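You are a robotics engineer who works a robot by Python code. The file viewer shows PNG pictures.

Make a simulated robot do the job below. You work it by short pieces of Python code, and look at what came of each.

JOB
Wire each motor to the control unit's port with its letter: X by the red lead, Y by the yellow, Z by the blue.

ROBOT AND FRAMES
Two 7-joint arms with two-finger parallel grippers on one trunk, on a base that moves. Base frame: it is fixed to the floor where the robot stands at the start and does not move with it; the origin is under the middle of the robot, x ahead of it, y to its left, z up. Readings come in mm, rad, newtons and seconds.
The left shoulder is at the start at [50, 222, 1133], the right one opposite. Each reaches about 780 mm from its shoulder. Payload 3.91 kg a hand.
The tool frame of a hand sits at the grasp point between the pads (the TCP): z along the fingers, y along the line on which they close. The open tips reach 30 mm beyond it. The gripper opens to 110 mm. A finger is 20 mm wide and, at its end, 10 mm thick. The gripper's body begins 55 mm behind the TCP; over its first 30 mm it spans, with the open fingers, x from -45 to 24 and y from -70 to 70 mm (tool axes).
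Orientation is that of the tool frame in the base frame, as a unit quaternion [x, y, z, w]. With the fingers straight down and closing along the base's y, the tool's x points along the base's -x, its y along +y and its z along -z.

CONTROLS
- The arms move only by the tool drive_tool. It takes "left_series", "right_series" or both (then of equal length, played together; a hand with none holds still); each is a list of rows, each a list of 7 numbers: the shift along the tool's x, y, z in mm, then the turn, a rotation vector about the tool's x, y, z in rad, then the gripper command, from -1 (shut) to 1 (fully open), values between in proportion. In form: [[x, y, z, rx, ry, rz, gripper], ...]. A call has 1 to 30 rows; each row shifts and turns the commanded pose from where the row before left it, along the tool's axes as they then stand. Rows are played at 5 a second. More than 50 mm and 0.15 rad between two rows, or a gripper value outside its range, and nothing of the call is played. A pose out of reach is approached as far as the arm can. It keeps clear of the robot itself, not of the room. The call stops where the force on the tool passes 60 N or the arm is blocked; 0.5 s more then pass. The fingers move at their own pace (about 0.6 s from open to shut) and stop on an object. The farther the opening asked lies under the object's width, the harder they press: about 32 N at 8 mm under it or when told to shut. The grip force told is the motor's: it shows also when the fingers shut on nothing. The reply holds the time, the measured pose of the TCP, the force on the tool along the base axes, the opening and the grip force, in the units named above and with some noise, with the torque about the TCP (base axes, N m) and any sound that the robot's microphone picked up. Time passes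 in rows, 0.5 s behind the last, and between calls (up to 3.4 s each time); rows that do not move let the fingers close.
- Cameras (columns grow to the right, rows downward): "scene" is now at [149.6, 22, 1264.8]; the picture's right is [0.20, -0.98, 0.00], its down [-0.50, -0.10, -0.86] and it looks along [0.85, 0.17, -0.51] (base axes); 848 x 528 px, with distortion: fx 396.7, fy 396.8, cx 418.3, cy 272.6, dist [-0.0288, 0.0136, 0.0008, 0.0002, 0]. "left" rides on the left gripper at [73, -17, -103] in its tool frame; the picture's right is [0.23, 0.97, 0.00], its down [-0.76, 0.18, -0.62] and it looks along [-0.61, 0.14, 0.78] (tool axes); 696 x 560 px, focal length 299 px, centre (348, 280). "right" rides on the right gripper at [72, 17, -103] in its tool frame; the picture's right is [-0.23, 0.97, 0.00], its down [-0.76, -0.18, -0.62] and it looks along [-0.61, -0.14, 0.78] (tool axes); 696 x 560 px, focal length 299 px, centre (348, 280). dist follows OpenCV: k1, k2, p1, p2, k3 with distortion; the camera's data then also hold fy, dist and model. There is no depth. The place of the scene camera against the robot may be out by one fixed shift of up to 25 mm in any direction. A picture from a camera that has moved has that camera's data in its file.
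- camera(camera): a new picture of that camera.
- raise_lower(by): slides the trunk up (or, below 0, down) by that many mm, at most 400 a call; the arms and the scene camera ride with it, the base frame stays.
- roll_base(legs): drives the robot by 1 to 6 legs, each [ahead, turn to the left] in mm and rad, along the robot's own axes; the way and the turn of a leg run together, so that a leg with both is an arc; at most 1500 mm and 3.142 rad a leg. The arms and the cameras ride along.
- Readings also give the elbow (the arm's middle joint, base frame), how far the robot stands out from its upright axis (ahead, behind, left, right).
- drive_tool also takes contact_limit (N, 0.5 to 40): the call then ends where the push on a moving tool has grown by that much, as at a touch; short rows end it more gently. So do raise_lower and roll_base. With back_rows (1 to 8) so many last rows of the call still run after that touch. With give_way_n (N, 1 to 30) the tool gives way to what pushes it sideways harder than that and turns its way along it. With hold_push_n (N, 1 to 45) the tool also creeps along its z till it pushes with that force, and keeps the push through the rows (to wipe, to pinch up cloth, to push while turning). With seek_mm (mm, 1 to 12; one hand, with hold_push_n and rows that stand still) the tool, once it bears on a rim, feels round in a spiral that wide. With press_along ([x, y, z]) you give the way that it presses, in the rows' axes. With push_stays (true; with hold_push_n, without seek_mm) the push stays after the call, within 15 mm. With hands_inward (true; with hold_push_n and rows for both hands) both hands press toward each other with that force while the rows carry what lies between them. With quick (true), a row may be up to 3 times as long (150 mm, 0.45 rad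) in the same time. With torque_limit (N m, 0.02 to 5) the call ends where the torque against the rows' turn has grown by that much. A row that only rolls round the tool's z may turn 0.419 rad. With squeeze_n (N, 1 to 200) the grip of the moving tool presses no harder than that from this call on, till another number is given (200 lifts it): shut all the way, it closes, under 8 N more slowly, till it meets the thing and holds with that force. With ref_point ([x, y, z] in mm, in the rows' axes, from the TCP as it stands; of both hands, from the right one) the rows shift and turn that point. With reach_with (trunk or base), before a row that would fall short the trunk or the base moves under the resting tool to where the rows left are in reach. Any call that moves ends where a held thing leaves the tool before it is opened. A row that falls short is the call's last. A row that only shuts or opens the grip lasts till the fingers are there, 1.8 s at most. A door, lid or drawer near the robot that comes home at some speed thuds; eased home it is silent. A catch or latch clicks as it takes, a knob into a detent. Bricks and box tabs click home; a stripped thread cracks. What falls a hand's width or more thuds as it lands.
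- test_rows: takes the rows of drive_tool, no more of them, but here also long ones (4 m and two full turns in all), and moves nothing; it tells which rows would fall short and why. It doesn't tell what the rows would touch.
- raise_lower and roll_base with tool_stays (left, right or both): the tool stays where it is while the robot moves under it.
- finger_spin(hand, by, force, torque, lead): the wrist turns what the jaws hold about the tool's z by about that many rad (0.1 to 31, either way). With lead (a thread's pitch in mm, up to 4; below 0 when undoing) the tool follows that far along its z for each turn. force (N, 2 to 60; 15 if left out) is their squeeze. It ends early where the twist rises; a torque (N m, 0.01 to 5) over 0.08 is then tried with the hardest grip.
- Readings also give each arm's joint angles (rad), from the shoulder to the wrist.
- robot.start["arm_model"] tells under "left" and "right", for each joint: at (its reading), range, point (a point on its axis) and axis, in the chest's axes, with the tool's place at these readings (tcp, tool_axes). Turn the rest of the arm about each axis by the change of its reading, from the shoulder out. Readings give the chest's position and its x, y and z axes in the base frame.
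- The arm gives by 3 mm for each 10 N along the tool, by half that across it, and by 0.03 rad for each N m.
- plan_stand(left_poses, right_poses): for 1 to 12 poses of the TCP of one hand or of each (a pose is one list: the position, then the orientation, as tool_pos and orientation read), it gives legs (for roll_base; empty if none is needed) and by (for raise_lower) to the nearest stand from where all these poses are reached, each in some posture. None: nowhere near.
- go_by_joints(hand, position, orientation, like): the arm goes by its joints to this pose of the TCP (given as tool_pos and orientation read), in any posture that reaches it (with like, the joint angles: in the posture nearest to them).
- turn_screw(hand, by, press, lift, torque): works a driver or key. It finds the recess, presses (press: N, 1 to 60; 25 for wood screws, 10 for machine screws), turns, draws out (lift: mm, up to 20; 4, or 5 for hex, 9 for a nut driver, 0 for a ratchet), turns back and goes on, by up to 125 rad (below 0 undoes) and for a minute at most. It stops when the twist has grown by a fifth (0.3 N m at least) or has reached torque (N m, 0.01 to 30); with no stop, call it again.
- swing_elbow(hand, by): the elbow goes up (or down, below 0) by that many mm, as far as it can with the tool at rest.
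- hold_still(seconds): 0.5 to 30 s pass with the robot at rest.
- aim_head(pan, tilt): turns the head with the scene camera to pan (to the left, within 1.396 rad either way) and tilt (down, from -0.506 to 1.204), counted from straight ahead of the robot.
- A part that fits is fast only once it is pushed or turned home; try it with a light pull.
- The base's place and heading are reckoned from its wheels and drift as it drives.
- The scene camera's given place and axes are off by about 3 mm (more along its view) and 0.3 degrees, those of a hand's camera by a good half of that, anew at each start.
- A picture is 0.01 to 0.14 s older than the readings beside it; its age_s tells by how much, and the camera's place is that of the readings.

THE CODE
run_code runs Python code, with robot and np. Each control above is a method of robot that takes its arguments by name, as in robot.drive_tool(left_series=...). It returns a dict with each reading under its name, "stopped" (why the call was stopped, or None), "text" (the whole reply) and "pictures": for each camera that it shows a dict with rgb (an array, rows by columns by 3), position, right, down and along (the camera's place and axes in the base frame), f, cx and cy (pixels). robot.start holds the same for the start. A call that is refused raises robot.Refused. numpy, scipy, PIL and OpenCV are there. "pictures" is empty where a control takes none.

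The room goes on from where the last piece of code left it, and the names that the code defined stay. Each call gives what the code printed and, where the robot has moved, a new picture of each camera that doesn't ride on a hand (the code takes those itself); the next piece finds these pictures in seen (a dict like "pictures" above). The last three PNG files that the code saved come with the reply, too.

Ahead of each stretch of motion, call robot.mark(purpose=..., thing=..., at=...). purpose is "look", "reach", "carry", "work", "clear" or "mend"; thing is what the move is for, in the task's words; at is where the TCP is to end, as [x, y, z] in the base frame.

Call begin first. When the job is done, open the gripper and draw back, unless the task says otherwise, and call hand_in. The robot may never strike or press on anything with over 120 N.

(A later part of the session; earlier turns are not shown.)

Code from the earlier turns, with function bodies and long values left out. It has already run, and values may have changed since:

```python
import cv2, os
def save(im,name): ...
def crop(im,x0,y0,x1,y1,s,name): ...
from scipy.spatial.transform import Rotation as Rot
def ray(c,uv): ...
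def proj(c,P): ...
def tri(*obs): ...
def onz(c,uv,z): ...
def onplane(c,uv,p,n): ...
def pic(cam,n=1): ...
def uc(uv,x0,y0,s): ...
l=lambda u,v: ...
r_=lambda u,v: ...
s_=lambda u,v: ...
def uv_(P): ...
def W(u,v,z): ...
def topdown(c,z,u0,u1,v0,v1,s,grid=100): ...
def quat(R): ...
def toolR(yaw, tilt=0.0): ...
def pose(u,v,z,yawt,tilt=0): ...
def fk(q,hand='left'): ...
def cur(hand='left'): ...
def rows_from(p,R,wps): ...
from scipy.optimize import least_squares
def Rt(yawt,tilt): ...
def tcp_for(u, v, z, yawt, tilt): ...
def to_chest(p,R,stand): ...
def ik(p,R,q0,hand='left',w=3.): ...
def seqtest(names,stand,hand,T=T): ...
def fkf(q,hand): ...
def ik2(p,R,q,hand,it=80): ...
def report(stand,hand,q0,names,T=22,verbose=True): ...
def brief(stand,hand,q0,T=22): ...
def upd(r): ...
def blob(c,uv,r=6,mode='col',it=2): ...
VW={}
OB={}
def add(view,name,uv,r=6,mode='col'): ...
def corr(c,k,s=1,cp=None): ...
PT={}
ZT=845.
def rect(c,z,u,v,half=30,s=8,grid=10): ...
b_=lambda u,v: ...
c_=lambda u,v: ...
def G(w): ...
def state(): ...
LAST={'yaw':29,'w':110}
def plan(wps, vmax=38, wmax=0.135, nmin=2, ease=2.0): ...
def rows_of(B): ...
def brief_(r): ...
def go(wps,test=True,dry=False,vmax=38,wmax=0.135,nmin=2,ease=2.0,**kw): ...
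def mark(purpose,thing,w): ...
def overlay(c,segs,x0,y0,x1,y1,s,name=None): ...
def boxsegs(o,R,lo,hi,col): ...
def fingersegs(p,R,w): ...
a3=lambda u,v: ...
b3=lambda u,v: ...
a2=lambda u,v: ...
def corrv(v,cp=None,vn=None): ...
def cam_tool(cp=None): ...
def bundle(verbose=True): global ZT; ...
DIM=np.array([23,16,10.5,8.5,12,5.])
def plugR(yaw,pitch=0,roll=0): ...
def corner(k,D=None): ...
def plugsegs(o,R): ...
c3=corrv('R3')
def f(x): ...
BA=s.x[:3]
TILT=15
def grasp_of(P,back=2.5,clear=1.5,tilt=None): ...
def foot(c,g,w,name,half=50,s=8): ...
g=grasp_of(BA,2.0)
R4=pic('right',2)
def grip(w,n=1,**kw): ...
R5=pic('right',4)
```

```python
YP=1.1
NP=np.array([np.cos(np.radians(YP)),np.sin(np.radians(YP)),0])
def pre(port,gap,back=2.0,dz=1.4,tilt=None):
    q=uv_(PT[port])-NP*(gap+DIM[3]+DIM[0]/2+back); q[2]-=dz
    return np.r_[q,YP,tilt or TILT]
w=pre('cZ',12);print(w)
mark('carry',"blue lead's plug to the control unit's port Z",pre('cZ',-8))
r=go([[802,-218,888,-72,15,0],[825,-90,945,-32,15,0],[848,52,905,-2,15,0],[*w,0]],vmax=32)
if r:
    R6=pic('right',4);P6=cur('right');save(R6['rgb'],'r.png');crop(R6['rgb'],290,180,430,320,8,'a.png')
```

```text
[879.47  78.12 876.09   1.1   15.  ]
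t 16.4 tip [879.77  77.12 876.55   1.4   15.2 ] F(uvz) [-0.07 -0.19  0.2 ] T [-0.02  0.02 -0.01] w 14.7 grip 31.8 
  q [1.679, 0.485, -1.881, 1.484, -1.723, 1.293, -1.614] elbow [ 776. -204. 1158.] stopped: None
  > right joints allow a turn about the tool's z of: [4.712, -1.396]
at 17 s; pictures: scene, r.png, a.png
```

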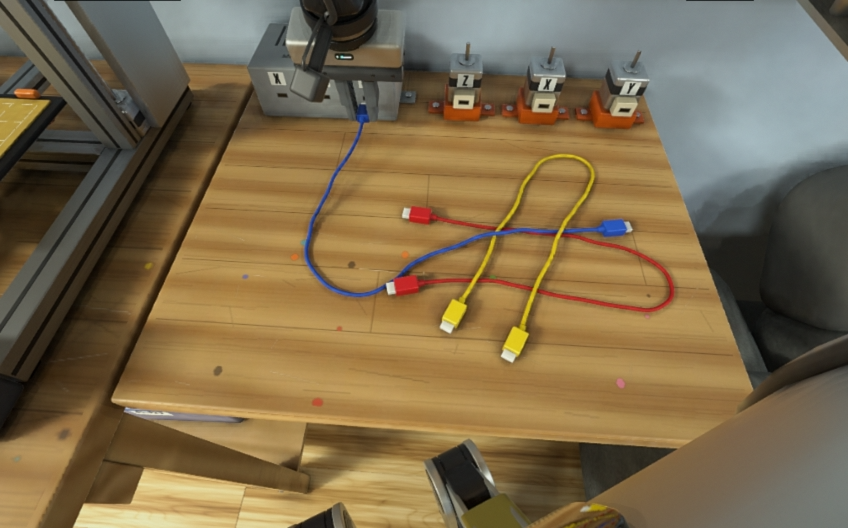

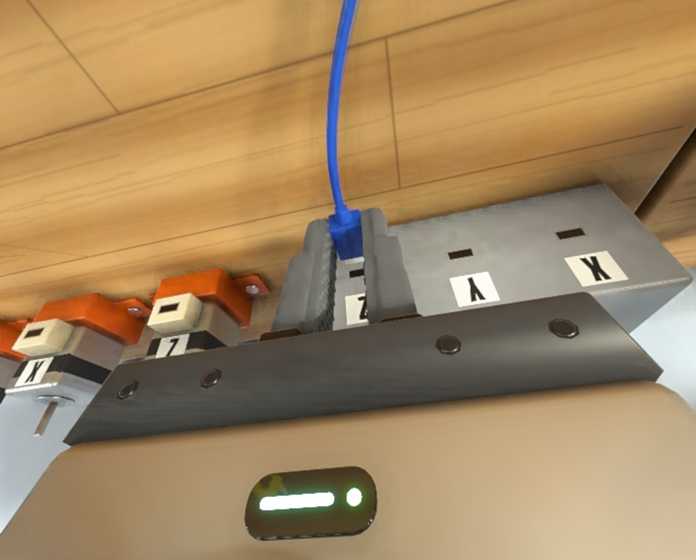

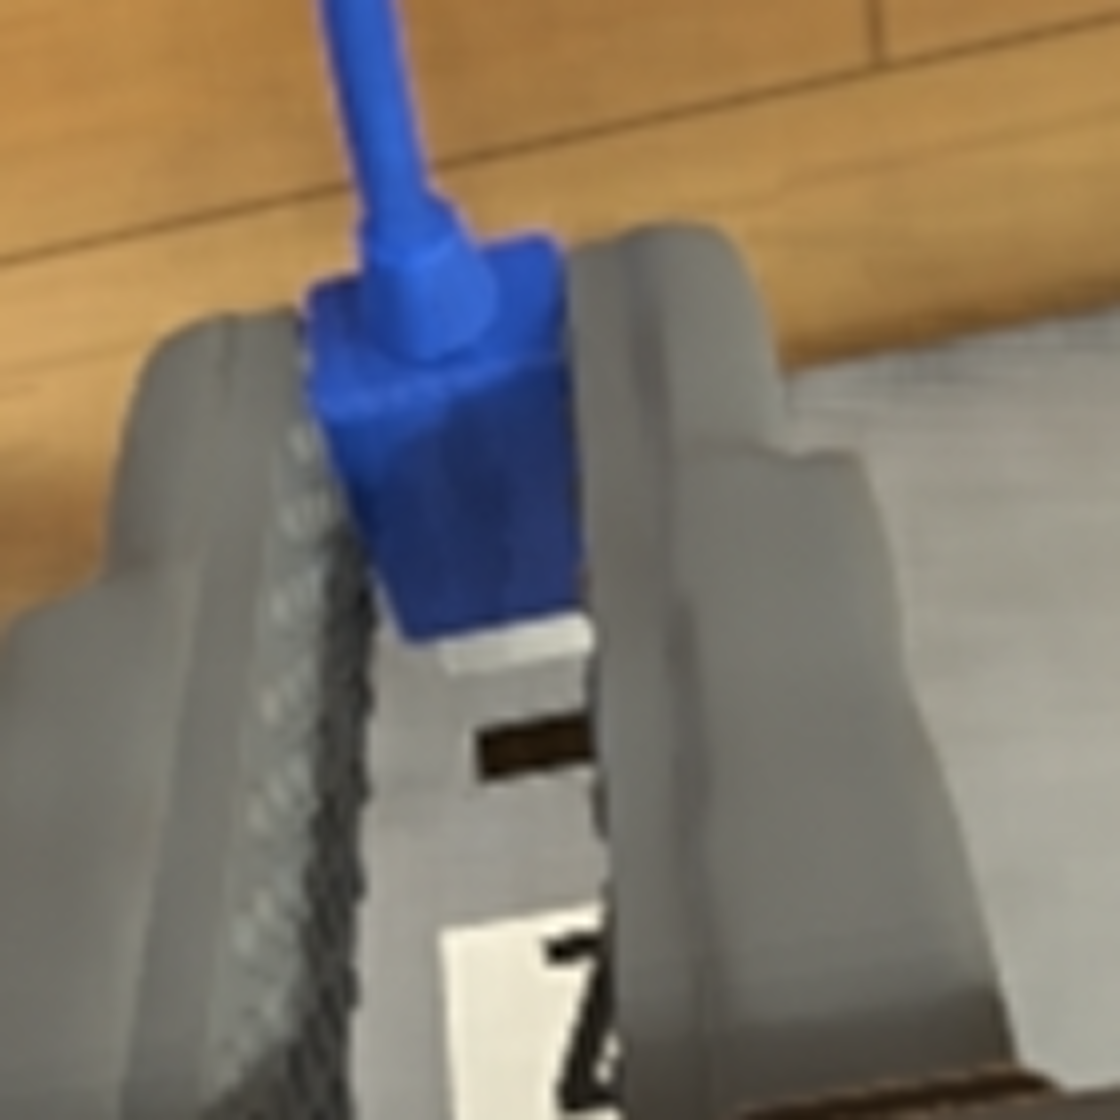

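```python
VW['R6']=(R6,'r',1)
crop(R6['rgb'],435,215,600,270,9,'a.png');crop(R6['rgb'],5,280,275,365,6,'b.png')
for n,uv in dict(cY=(460,254),cX=(570,234),mZ=(168,308),mX=(35,333)).items(): add('R6',n,uv,18 if n[0]=='c' else 11,'dark');print(n,OB[('R6',n)],proj(corr(R6,'r'),PT[n]))
```

```text
cY [460.07 253.57] [457.98 254.7 ]
cX [570.04 233.2 ] [568.01 234.68]
mZ [168.35 307.7 ] [166.92 309.19]
mX [ 33.61 332.57] [ 32.62 334.06]
at 17 s; pictures: a.png, b.png
```

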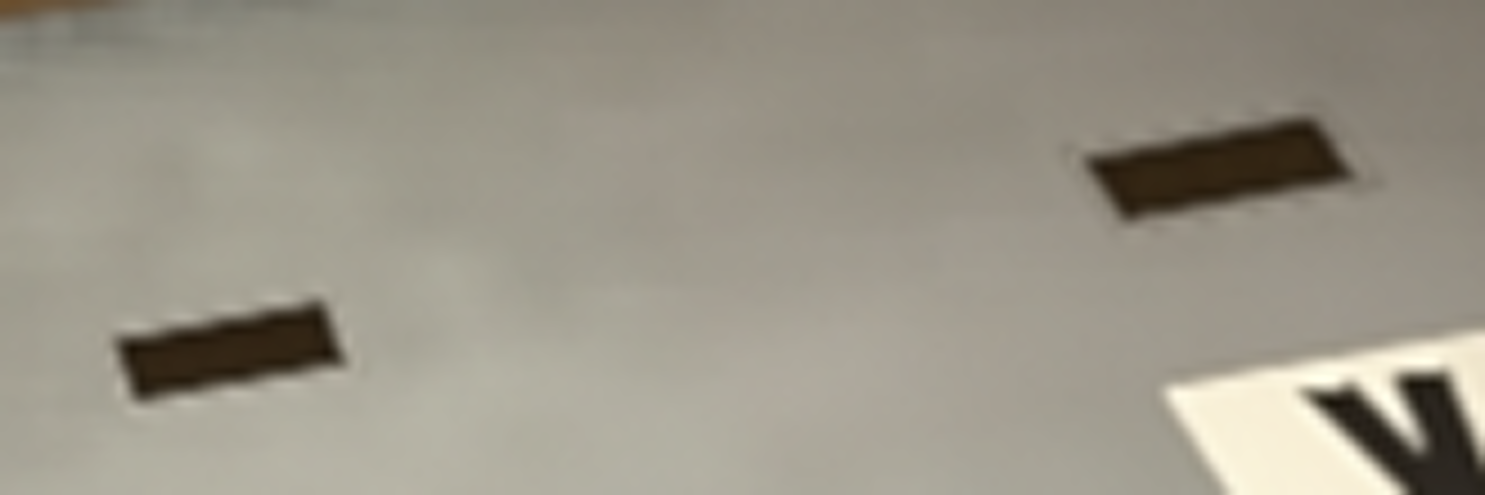

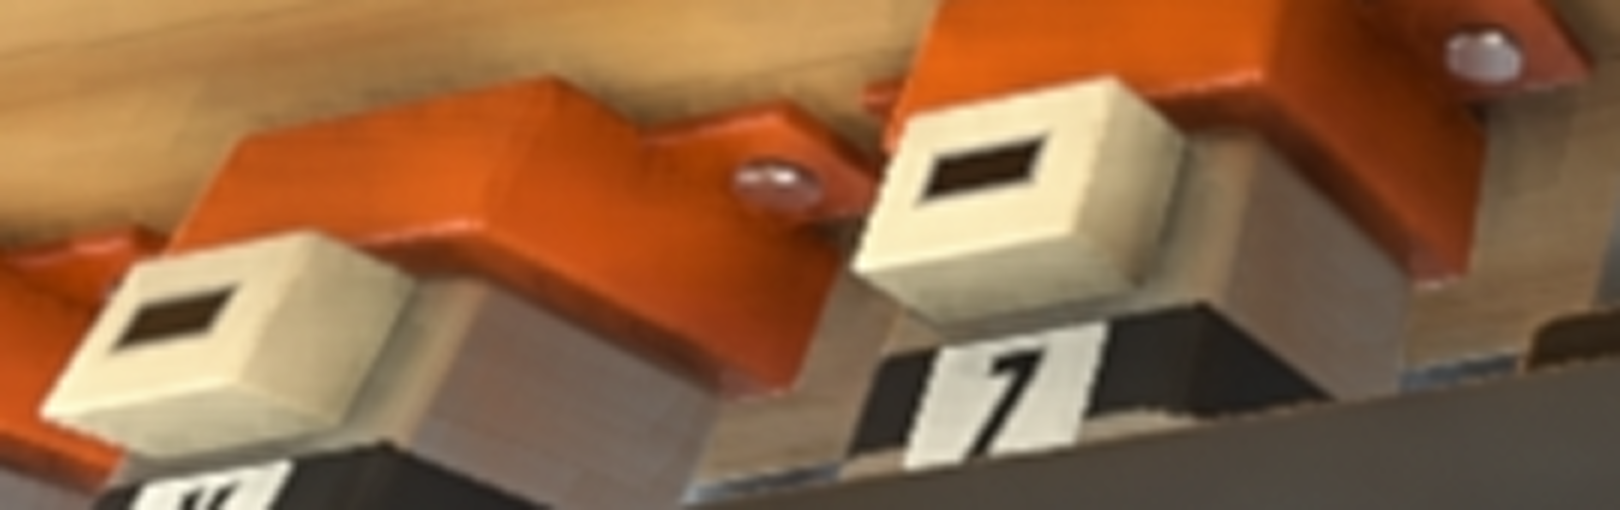

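```python
a6=lambda u,v:uc((u,v),290,180,8)
bundle()
c6=corrv('R6');Nw=W(*NP)
cs=[uv_(onplane(c6,uc(p,435,215,9),PT['cY'],Nw)) for p in [(114,339),(323,300),(345,363),(136,404)]];print(np.array(cs))
cs=[uv_(onplane(c6,uc(p,435,215,9),PT['cX'],Nw)) for p in [(1082,158),(1312,117),(1355,178),(1125,221)]];print(np.array(cs))
cs=[uv_(onplane(c6,a6(*p),PT['cZ'],Nw)) for p in [(474,732),(479,784)]];print(np.array(cs))
RN=lambda tilt:Rt(0,tilt).T@plugR(0)   # plug axes in tool frame
def inhand(obs,tilt=None,x0=(2.0,1.4),verbose=True):
    ct=cam_tool();Rn=RN(tilt or TILT)
    def pose(x): return np.array([0,0,30.])+Rn@x[:3], Rn@Rot.from_euler('ZYX',np.radians([x[3],-x[4],x[5]])).as_matrix()
    def f(x):
        o,R=pose(x)
        return np.concatenate([(proj(ct,o+R@corner(k))-px)/.5 for k,px in obs.items()]+[(x-[x0[0],0,x0[1],0,0,0])/np.array([1.5,.5,.7,.7,2,.7])])
    s=least_squares(f,[x0[0],0,x0[1],0,0,0])
    if verbose: print('in hand',s.x,'res',np.abs(s.fun[:-6]).max()*.5)
    return pose(s.x)
HP=inhand(dict(Rrb=a6(305,288),Rlb=a6(555,230),Rrt=a6(312,415),Frt=a6(408,647),Trt=a6(447,678)))
def toolcam(c):
    t=cam_tool();t['rgb']=c['rgb'];return t
overlay(toolcam(R6),plugsegs(*HP),290,180,430,320,8,'a.png')
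def in_view(c):
    # tool pose that goes with a corrected camera
    t=cam_tool();A=np.array([c['right'],c['down'],c['along']]).T;B=np.array([t['right'],t['down'],t['along']]).T
    R=A@B.T;return c['position']-R@t['position'],R
p,R=in_view(c6);tip=p+R@(HP[0]+HP[1]@[DIM[0]/2+DIM[3],0,0]);print('tip',uv_(tip),'axis',uv_(R@HP[1][:,0])*57.3,'side',uv_(R@HP[1][:,1])*57.3,'port',uv_(PT['cZ']))
```

```text
ZT 841.27 +- 0.89 {'s': array([-0.31, -1.04,  2.67, -6.58, -0.43,  0.25]), 'l': array([ 1.16, -0.06,  1.03, -1.09,  2.81,  0.59]), 'r': array([ 1.5 , -1.16,  0.52, -2.22,  1.33, -3.91]), 'shift': array([  4.7 ,  -0.17, -10.84]), 'drift': array([ 3.17, -5.09,  0.02]), 'fd': array([1.54])}
cX [910.12 195.62 877.17] [1.12 1.41 1.27]
cY [910.18 137.29 877.94] [1.21 0.88 1.18]
cZ [912.11  79.24 877.34] [1.43 0.76 1.33]
mX [ 916.87 -152.6   877.36] [0.95 0.6  0.92]
mY [ 919.48 -257.74  877.14] [1.18 0.76 1.07]
mZ [915.2  -47.63 877.11] [0.98 0.47 0.93]
rms 0.35 {('R0', 'orange'): array([ 0.18, -1.24])}
fingers [array([ 0.66, -0.87]), array([-0.47, -0.64]), array([0.3 , 1.86]), array([ 0.22, -0.78]), array([1.12, 0.09]), array([ 0.37, -0.97]), array([-0.39,  1.1 ])]
[[910.3  131.   875.35]
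 [910.05 143.85 875.35]
 [910.06 143.62 880.54]
 [910.3  130.96 880.75]]
[[910.24 189.12 874.47]
 [909.99 202.03 874.61]
 [910.   201.89 879.75]
 [910.24 189.16 879.81]]
[[912.23  73.3  875.06]
 [912.23  73.35 879.96]]
in hand [ 1.54 -0.22  1.57 -0.01 -0.8  -0.12] res 0.7077065704339702
tip [899.1   79.81 878.01] axis [57.29  1.13 -0.6 ] side [-1.13 57.29  0.12] port [912.11  79.24 877.34]
at 17 s; pictures: a.png
```

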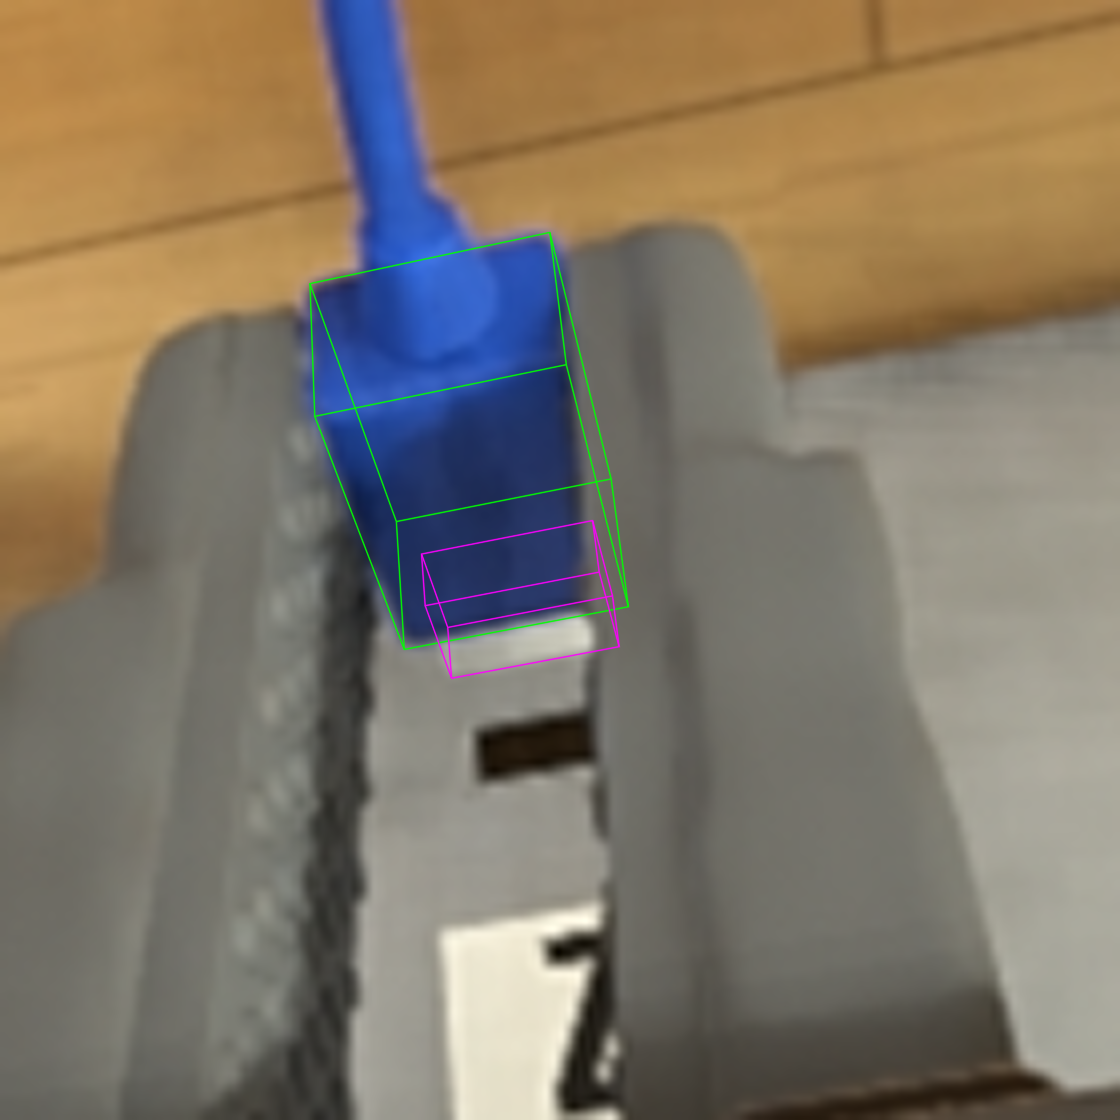

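```python
def steps(ds,**kw):
    p,R=cur('right');rows=[[*[float(x) for x in R.T@W(*d)],0,0,0,G(LAST['w'])] for d in ds]
    r=upd(robot.drive_tool(right_series=rows,**kw));brief_(r);return r
mark('work',"push the blue lead's plug into the control unit's port Z",pre('cZ',-8))
s0=state()
c=np.array([0,-.35,-.45])
r=steps([NP*4+c*.6,NP*4+c*.4,NP*2.5]+[NP*1.3]*9,contact_limit=9)
print('moved',state()-s0)
R7=pic('right',3);overlay(toolcam(R7),plugsegs(*HP),290,180,430,320,8,'a.png');
```

```text
t 20.3 tip [894.85  78.05 874.96   1.35  14.56] F(uvz) [-0.74 -0.25 -0.5 ] T [-0.    0.02 -0.02] w 14.6 grip 32.4 
  q [1.667, 0.473, -1.873, 1.398, -1.698, 1.292, -1.691] elbow [ 776. -198. 1153.] stopped: stopped in row 12 (right hand): the force on the tool changed by as much as was asked; the commanded pose now lies on the row's line, as far along as the tool got
  > right joints allow a turn about the tool's z of: [4.712, -1.222]
  > stopped in row 12 (right hand): the force on the tool changed by as much as was asked; the commanded pose now lies on the row's line, as far along as the tool got
moved [15.08  0.92 -1.59 -0.05 -0.64]
at 20 s; pictures: scene, a.png
```

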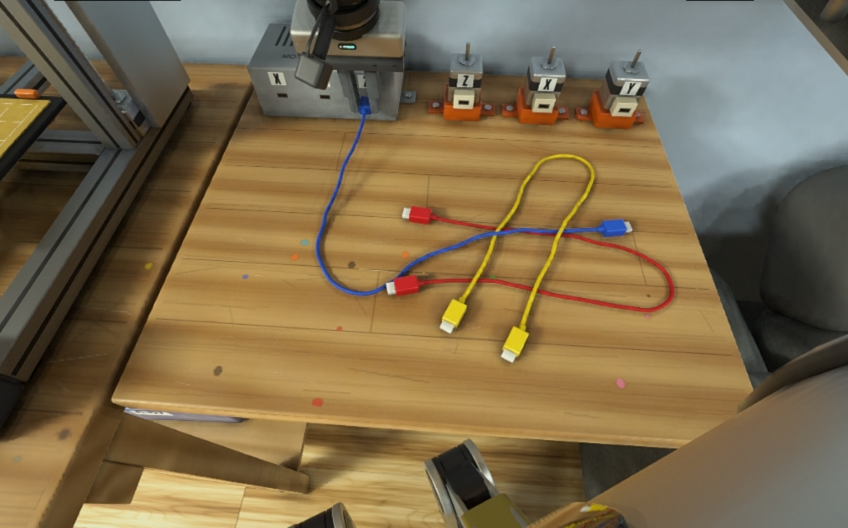

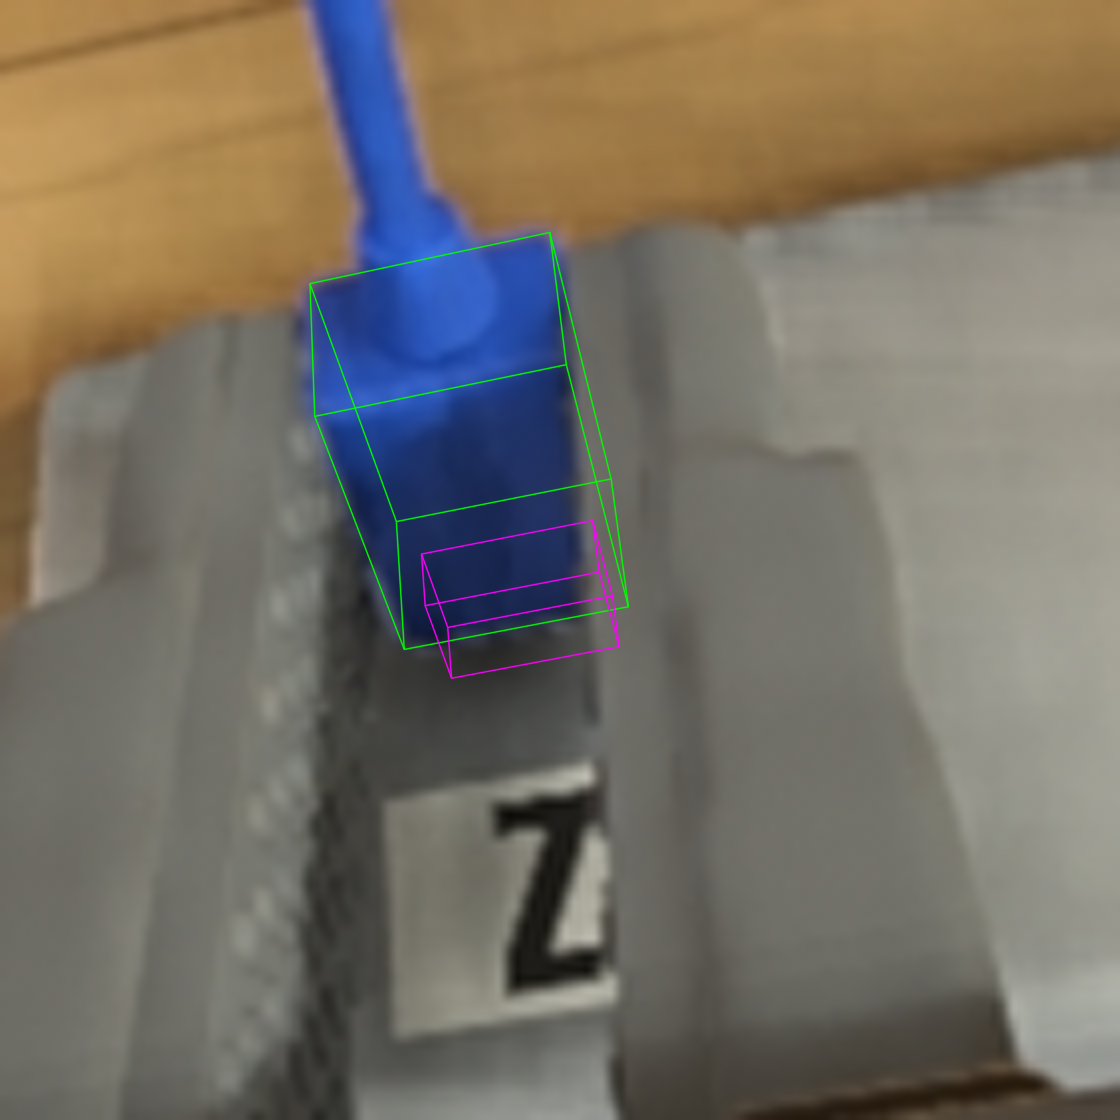

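```python
def locate(c,names,verbose=True):
    # camera pose from the free ports
    c0=corr(c,'r');ob={}
    for n in names:
        px=proj(c0,PT[n]);d=np.linalg.norm(PT[n]-c0['position'])
        b=blob(c,px,int(np.clip((3200 if n[0]=='c' else 2300)/d,6,20)),'dark',3)
        if b is not None and np.linalg.norm(b-px)<7: ob[n]=b
    p0,_=in_view(c0)
    def mk(x):
        o=dict(c0);R=Rot.from_rotvec(x[3:]).as_matrix();o['position']=p0+R@(c0['position']-p0)+x[:3]
        for k in('right','down','along'): o[k]=R@c0[k]
        return o
    def f(x): o=mk(x);return np.concatenate([(proj(o,PT[n])-b)/.3 for n,b in ob.items()]+[x/np.r_[.7,.7,.7,.003,.003,.003]])
    s=least_squares(f,np.zeros(6),x_scale=[1,1,1,.003,.003,.003])
    if verbose: print('located by',list(ob),uv_(s.x[:3]),s.x[3:]*1e3,'res',(np.abs(s.fun[:-6]).max()*.3).round(2) if ob else None)
    return mk(s.x)
def tipinfo(c,port):
    p,R=in_view(c);tip=p+R@(HP[0]+HP[1]@[DIM[0]/2+DIM[3],0,0]);d=uv_(tip-PT[port])
    side=np.array([-NP[1],NP[0],0]);ax=uv_(R@HP[1][:,0])*57.3
    e=np.array([d@NP,d@side,d[2]]);print('tip rel port (depth,left,up)',e,'yaw,pitch',ax[1:]-[YP,0]);return e,ax
PT['cZ']=W(912.2,79.65,877.5)
tipinfo(locate(R6,['cX','cY','mZ','mX']),'cZ')
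tipinfo(locate(R7,['cX','cY','mZ','mX']),'cZ')
S=pic('scene',4);crop(S['rgb'],330,70,400,135,12,'b.png')
```

```text
located by ['cX', 'cY', 'mZ', 'mX'] [ 0.13 -0.45  0.14] [-0.06 -0.23  0.72] res 0.08
tip rel port (depth,left,up) [-13.1    0.29   0.53] yaw,pitch [ 0.09 -0.61]
located by ['cX', 'cY', 'mZ'] [-0.17  0.34  0.7 ] [ 0.72 -0.01 -0.71] res 0.2
tip rel port (depth,left,up) [ 4.11  0.18 -0.32] yaw,pitch [ 0.22 -1.24]
at 20 s; pictures: b.png
```

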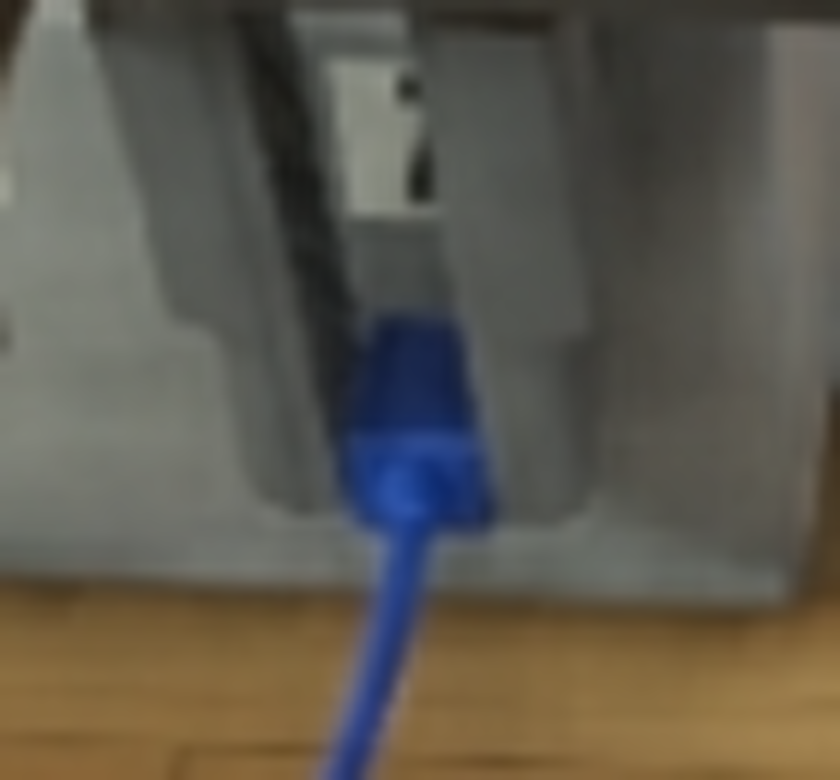

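```python
r=steps([NP*1.3]*7+[NP*0]*2,contact_limit=22)
R8=pic('right',3);overlay(toolcam(R8),plugsegs(*HP),290,180,430,320,8,'a.png')
tipinfo(locate(R8,['cX','cY','mZ','mX']),'cZ');
```

```text
t 22.2 tip [898.89  77.82 875.95   1.45  14.42] F(uvz) [-9.48 -2.36  0.3 ] T [-0.08  0.27 -0.06] w 14.6 grip 31.2 
  q [1.662, 0.466, -1.869, 1.37, -1.691, 1.292, -1.714] elbow [ 775. -198. 1154.] stopped: None
  > left_mean force: [0.13, -0.14, 0.13]
  > right_mean force: [-8.11, -5.8, 0.91]
  > right joints allow a turn about the tool's z of: [4.712, -1.222]
  > heard: snap
located by ['cX', 'cY', 'mZ'] [1.23 0.61 0.74] [-0.72 -1.34  1.19] res 0.24
tip rel port (depth,left,up) [ 7.96  0.1  -0.44] yaw,pitch [ 0.25 -1.37]
at 22 s; pictures: scene, a.png
```

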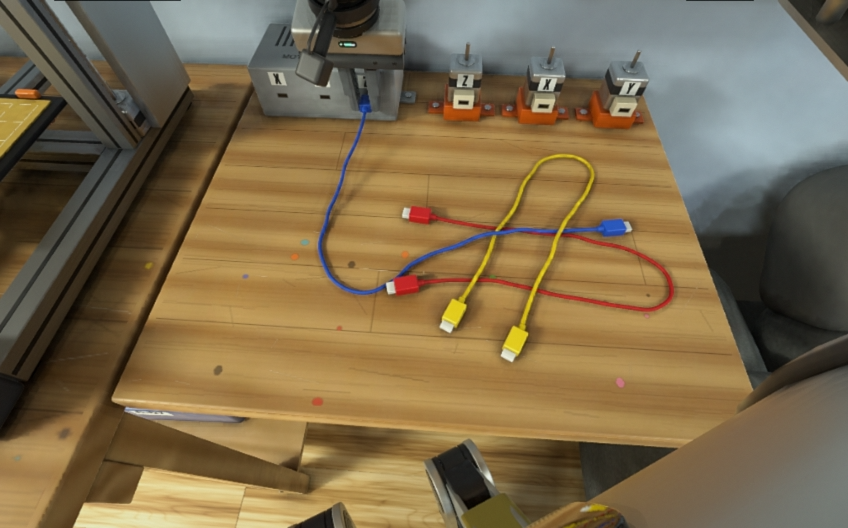

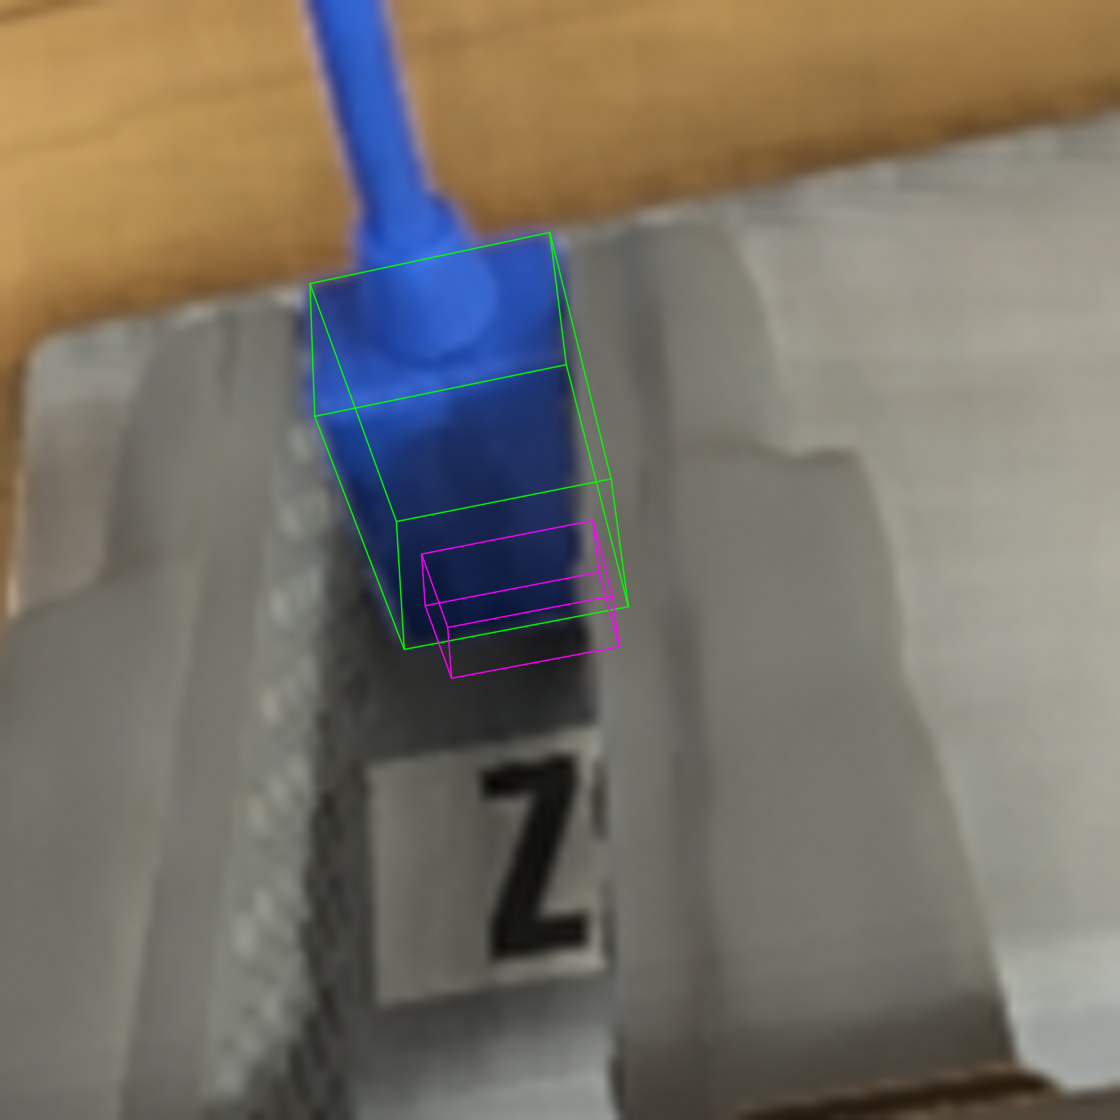

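```python
r=steps([-NP*1.5]*3+[NP*0]*2)
R9=pic('right',2);tipinfo(locate(R9,['cX','cY','mZ','mX']),'cZ');
```

```text
t 23.3 tip [898.87  77.72 875.81   1.34  14.89] F(uvz) [-2.98 -0.78 -0.3 ] T [-0.    0.11 -0.03] w 14.6 grip 31.8 
  q [1.663, 0.469, -1.873, 1.384, -1.703, 1.288, -1.7] elbow [ 774. -198. 1152.] stopped: None
  > left_mean force: [-0.16, 0.02, 0.13]
  > right_mean force: [-2.13, -2.01, 0.24]
  > right joints allow a turn about the tool's z of: [4.712, -1.222]
located by ['cX', 'cY', 'mZ'] [0.17 0.45 2.04] [ 0.41 -0.81 -0.79] res 0.21
tip rel port (depth,left,up) [ 8.12  0.18 -0.55] yaw,pitch [ 0.2  -0.91]
at 23 s; pictures: scene
```

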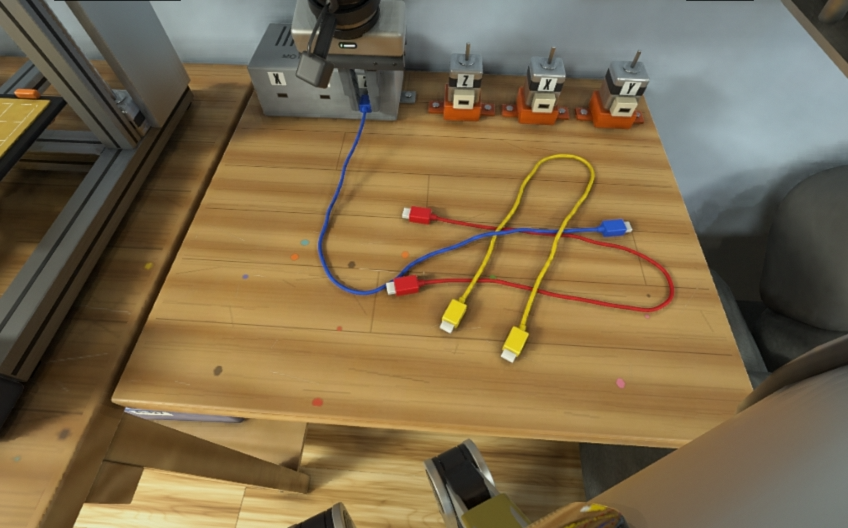

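```python
r=steps([-NP*2]*2+[NP*0]*2)
R9=pic('right',2);tipinfo(locate(R9,['cX','cY','mZ','mX']),'cZ')
from scipy.ndimage import map_coordinates,gaussian_filter
from scipy.optimize import minimize
import itertools
def silh(c,o,R):
    L,Wd,H,TL,TW,THh=DIM
    S=np.array(list(itertools.product((-.5,.5),repeat=3)))
    hs=[]
    for C in (S*[L,Wd,H],S*[TL,TW,THh]+[L/2+TL/2,0,0]):
        px=proj(c,o+C@R.T).astype(np.float32);hs.append(px[cv2.convexHull(px,returnPoints=False).ravel()])
    P=[];N=[];Wt=[]
    for i,h in enumerate(hs):
        ce=h.mean(0)
        for a,b in zip(h,np.roll(h,-1,0)):
            d=b-a;ln=np.linalg.norm(d)
            if ln<1e-3: continue
            n=np.array([d[1],-d[0]])/ln
            if n@(a-ce)<0:n=-n
            for t in np.linspace(.08,.92,10):
                q=a+t*d
                if i==1 and cv2.pointPolygonTest(hs[0],(float(q[0]),float(q[1])),False)>0: continue
                P.append(q);N.append(n);Wt.append(ln)
    return np.array(P),np.array(N),np.array(Wt)
def fitplug(c,x0,span=3,aspan=8):
    lab=cv2.cvtColor(c['rgb'].astype(np.float32)/255,cv2.COLOR_RGB2Lab)*[.7,1,1]
    def cost(x,dl):
        P,N,w=silh(c,W(x[0],x[1],ZT+DIM[2]/2),plugR(x[2]))
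        sm=lambda Q:np.stack([map_coordinates(lab[...,k],[Q[:,1],Q[:,0]],order=1) for k in range(3)],1)
        return -(np.linalg.norm(sm(P+dl*N)-sm(P-dl*N),axis=1)*w).sum()/w.sum()
    best=min((cost(x,1.5),tuple(x)) for x in (np.array(x0[:3],float)+d for d in itertools.product(np.linspace(-span,span,7),np.linspace(-span,span,7),np.linspace(-aspan,aspan,5))))
    x=np.array(best[1])
    for dl in (1.3,.7):
        x=minimize(cost,x,args=(dl,),method='Nelder-Mead',options=dict(initial_simplex=np.vstack([x,x+np.diag([.6,.6,2])]),xatol=.02,fatol=.01)).x
    return x
def showplug(c,x,half=30,s=10):
    o=W(x[0],x[1],ZT+DIM[2]/2);q=proj(c,o).round().astype(int)
    x0=int(np.clip(q[0]-half,0,c['rgb'].shape[1]-2*half));y0=int(np.clip(q[1]-half,0,c['rgb'].shape[0]-2*half))
    print('crop origin',x0,y0,'scale',s)
    return overlay(c,plugsegs(o,plugR(x[2])),x0,y0,x0+2*half,y0+2*half,s)
def scene(n=4):
    c=corr(pic('scene',n),'s')
    ob={k:blob(c,proj(c,PT[k]),8) for k in ('red','brown2','pink','violet','orange','teal','brown','red2')}
    d=np.array([b-proj(c,PT[k]) for k,b in ob.items() if b is not None]);m=np.median(d,0)
    c['cx']+=m[0];c['cy']+=m[1];print('scene offset',m);return c
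cS=scene()
YB=fitplug(cS,[599,-110,-203]);YA=fitplug(cS,[623,-51,-199]);print(YB,YA)
save(np.hstack([showplug(cS,YB),showplug(cS,YA)]),'a.png')
```

```text
t 24.2 tip [898.87  77.73 875.68   1.28  15.42] F(uvz) [ 5.05  1.7  -2.8 ] T [ 0.02 -0.11  0.01] w 14.6 grip 31.9 
  q [1.667, 0.475, -1.874, 1.4, -1.714, 1.283, -1.686] elbow [ 773. -200. 1156.] stopped: None
  > left_mean force: [0.1, -0.37, -0.08]
  > right_mean force: [4.88, 3.86, -3.17]
  > right joints allow a turn about the tool's z of: [4.712, -1.222]
located by ['cX', 'cY', 'mZ'] [-0.66 -0.06  0.86] [-0.59 -0.3   0.61] res 0.2
tip rel port (depth,left,up) [ 8.13  0.21 -0.47] yaw,pitch [ 0.17 -0.4 ]
scene offset [-1.15  0.72]
[ 597.85 -108.99 -204.64] [ 622.51  -49.38 -203.74]
crop origin 485 312 scale 10
crop origin 424 283 scale 10
at 24 s; pictures: scene, a.png
```

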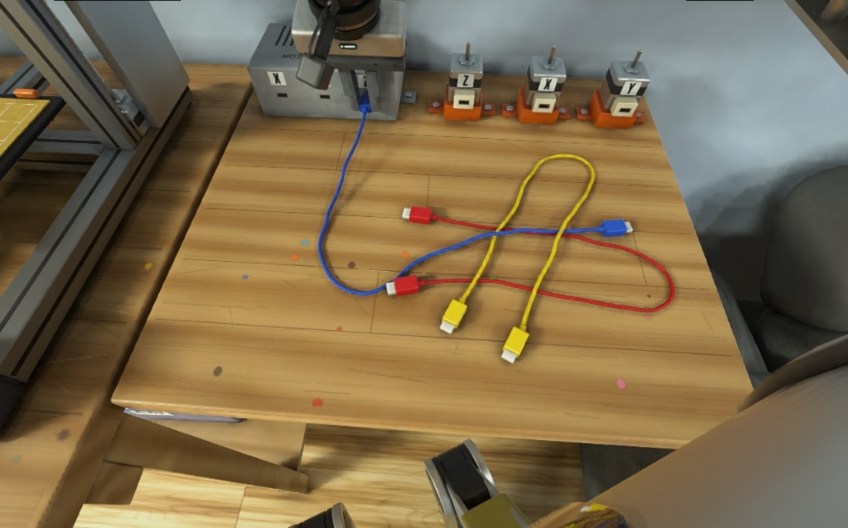

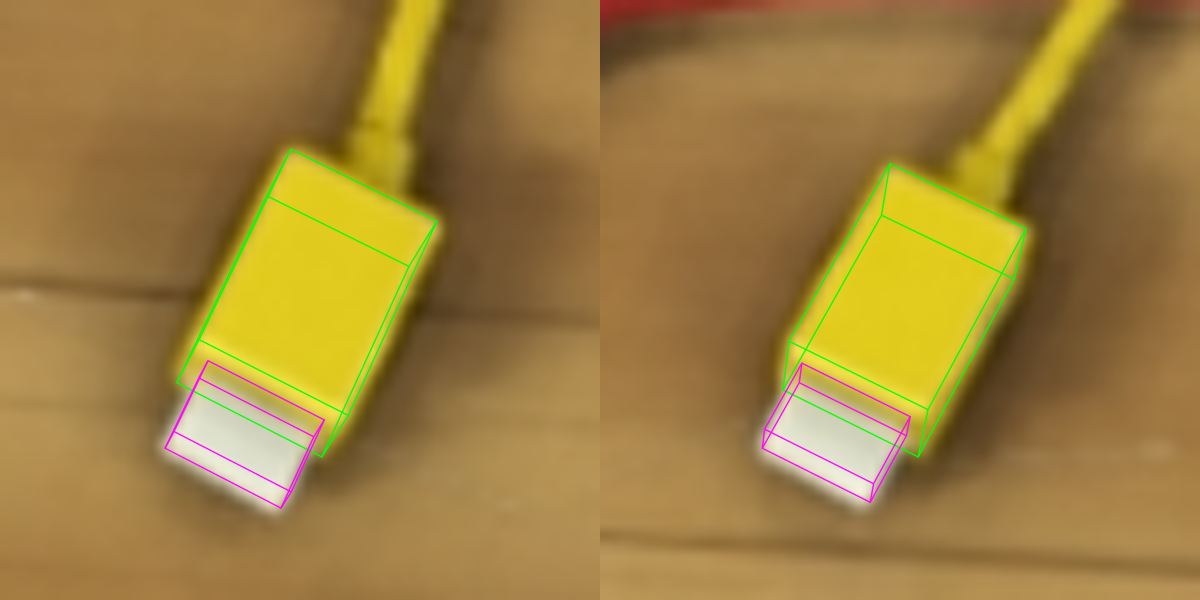

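```python
g=grasp_of(YB,2.0)
def hover(g,h=35):
    R=Rt(g[3],g[4]);return np.r_[g[:3]-uv_(R[:,2])*h,g[3:5]]
h=hover(g);print(g,h)
s=state()
out=[[s[0]-8,s[1],s[2]+26,s[3],15,30],[850,55,950,-28,15,30],[730,-40,955,-120,15,30],[h[0]+10,h[1]+2,h[2]+28,-192,15,30],[*h,30]]
carry=[[*g,30],[625,-120,905,-188,15,0],[680,-140,975,-145,15,0],[750,-135,1005,-95,15,0],[810,-70,995,-48,15,0],[845,70,935,-8,15,0],[*pre('cY',12),0]]
p,R=cur('right')
B=plan(out+carry);print(len(B),robot.test_rows(right_series=rows_of(B[(len(B)-1)%3::3]))['text'])
B=plan(out);print(len(B));print(B.round(0))
```

```text
[ 599.67 -109.82  845.36 -204.64   15.  ] [ 607.9  -113.6   879.17 -204.64   15.  ]
59 right hand would fall short: row 10, 11 (row 10: joint 4 at its end (1 is at the shoulder); short by 23.0 mm and 0.175 rad; another posture of the arm reaches the last pose; with reach_with the robot looks for a place from which the rows are in reach)
30
[[ 895.   78.  889.    1.   15.   18.]
 [ 882.   76.  918.   -1.   15.   30.]
 [ 872.   70.  934.   -9.   15.   30.]
 [ 863.   65.  943.  -16.   15.   30.]
 [ 856.   59.  948.  -23.   15.   30.]
 [ 846.   52.  950.  -31.   15.   30.]
 [ 836.   46.  951.  -38.   15.   30.]
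 [ 826.   38.  952.  -46.   15.   30.]
 [ 817.   31.  953.  -53.   15.   30.]
 [ 807.   23.  953.  -61.   15.   30.]
 [ 798.   15.  954.  -68.   15.   30.]
 [ 789.    7.  954.  -76.   15.   30.]
 [ 779.   -1.  954.  -83.   15.   30.]
 [ 770.   -9.  955.  -91.   15.   30.]
 [ 760.  -17.  955.  -98.   15.   30.]
 [ 750.  -25.  955. -106.   15.   30.]
 [ 740.  -33.  955. -113.   15.   30.]
 [ 729.  -41.  955. -121.   15.   30.]
 [ 718.  -49.  954. -128.   15.   30.]
 [ 706.  -58.  952. -136.   15.   30.]
 [ 693.  -67.  949. -143.   15.   30.]
 [ 680.  -76.  945. -150.   15.   30.]
 [ 667.  -85.  940. -158.   15.   30.]
 [ 654.  -93.  934. -165.   15.   30.]
 [ 642. -101.  928. -173.   15.   30.]
 [ 631. -106.  920. -180.   15.   30.]
 [ 622. -110.  912. -188.   15.   30.]
 [ 615. -112.  902. -195.   15.   30.]
 [ 610. -113.  886. -202.   15.   30.]
 [ 608. -114.  879. -205.   15.   30.]]
at 24 s; pictures: scene
```

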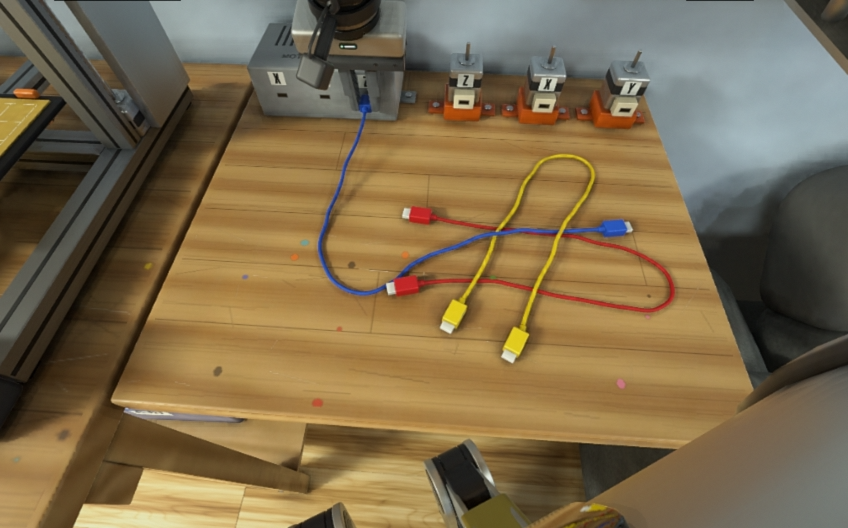

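```python
def test(wps,dz=0,k=3):
    B=plan(wps).copy();B[:,2]-=dz
    k=int(np.ceil(len(B)/30))
    return len(B),k,robot.test_rows(right_series=rows_of(B[(len(B)-1)%k::k]))['text'][:130]
for T,dz in ((22,0),(25,0),(28,0),(15,60),(15,90),(20,50)):
    g=grasp_of(YB,2.0,tilt=T);h=hover(g)
    out=[[s[0]-8,s[1],s[2]+26,s[3],15,30],[850,55,950,-28,15,30],[745,-30,955,-120,T,30],[h[0]+22,h[1]+2,h[2]+26,-192,T,30],[*h,30]]
    carry=[[*g,30],[635,-115,900,-190,T,0],[695,-130,975,-145,T,0],[760,-130,1005,-95,T,0],[810,-70,995,-48,T,0],[845,70,935,-8,T,0],[*pre('cY',12,tilt=T),0]]
    print(T,dz,test(out+carry,dz))
for T,dz in ((15,0),(15,60),(22,60),(20,0)):
    print('cX',T,dz,test([[*pre('cX',-14,tilt=T),0]],dz))
```

```text
22 0 (59, 2, 'every row is in reach')
25 0 (59, 2, 'every row is in reach')
28 0 (59, 2, 'every row is in reach')
15 60 (59, 2, 'every row is in reach')
15 90 (59, 2, 'every row is in reach')
20 50 (59, 2, 'every row is in reach')
cX 15 0 (5, 1, 'every row is in reach')
cX 15 60 (5, 1, 'every row is in reach')
cX 22 60 (5, 1, 'every row is in reach')
cX 20 0 (5, 1, 'every row is in reach')
at 24 s; pictures: scene
```

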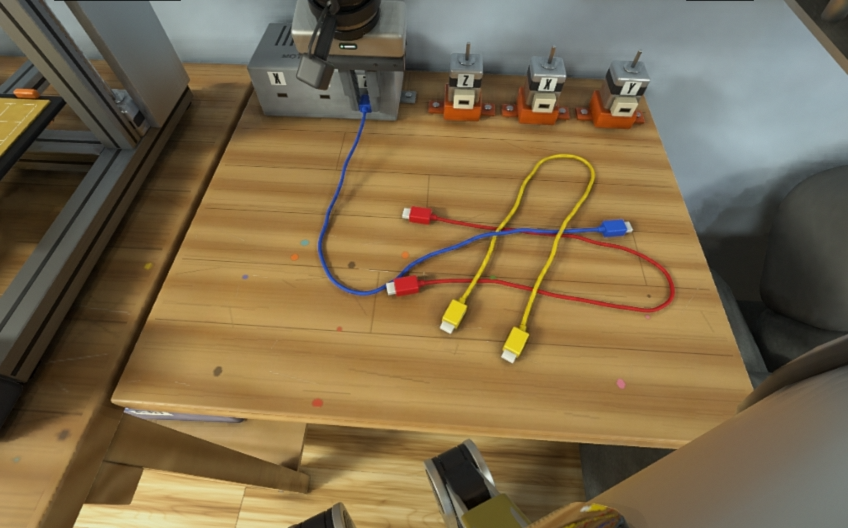

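```python
T=24
g=grasp_of(YB,2.0,tilt=T);h=hover(g,32)
mark('clear',"blue lead's plug in the control unit's port Z",[s[0]-8,s[1],s[2]+26,s[3],15])
r=grip(30)
s=state()
mark('reach','plug of the yellow lead',g)
r=go([[s[0]-8,s[1],s[2]+26,s[3],15,30],[850,55,950,-28,16,30],[745,-30,955,-120,T,30],[h[0]+22,h[1]+2,h[2]+26,-192,T,30],[*h,30]],wmax=.14)
if r:
    R10=pic('right',4);c=corr(R10,'r');x=fitplug(c,YB);print(x,YB);save(R10['rgb'],'r.png');save(showplug(c,x,45,9),'a.png')
```

```text
t 25.6 tip [898.84  77.83 875.66   1.26  15.3 ] F(uvz) [ 0.55 -0.53  0.  ] T [-0.02  0.02  0.01] w 29.9 grip 0.1 
  q [1.665, 0.475, -1.874, 1.396, -1.714, 1.283, -1.688] elbow [ 774. -199. 1153.] stopped: None
  > left_mean force: [0.63, -0.05, 0.04]
  > right_mean force: [-0.58, -0.26, -0.18]
  > right joints allow a turn about the tool's z of: [4.712, -1.222]
t 31.8 tip [ 608.   -116.61  878.59 -204.57   24.  ] F(uvz) [-0.34  0.24  0.9 ] T [ 0.01 -0.   -0.01] w 29.9 grip 0.1 
  q [1.808, 1.332, -2.084, 2.471, -1.361, 1.173, 1.962] elbow [ 696. -435. 1145.] stopped: None
  > right joints allow a turn about the tool's z of: [1.047, -4.887]
[ 599.37 -112.26 -205.02] [ 597.85 -108.99 -204.64]
crop origin 298 153 scale 9
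at 32 s; pictures: scene, r.png, a.png
```

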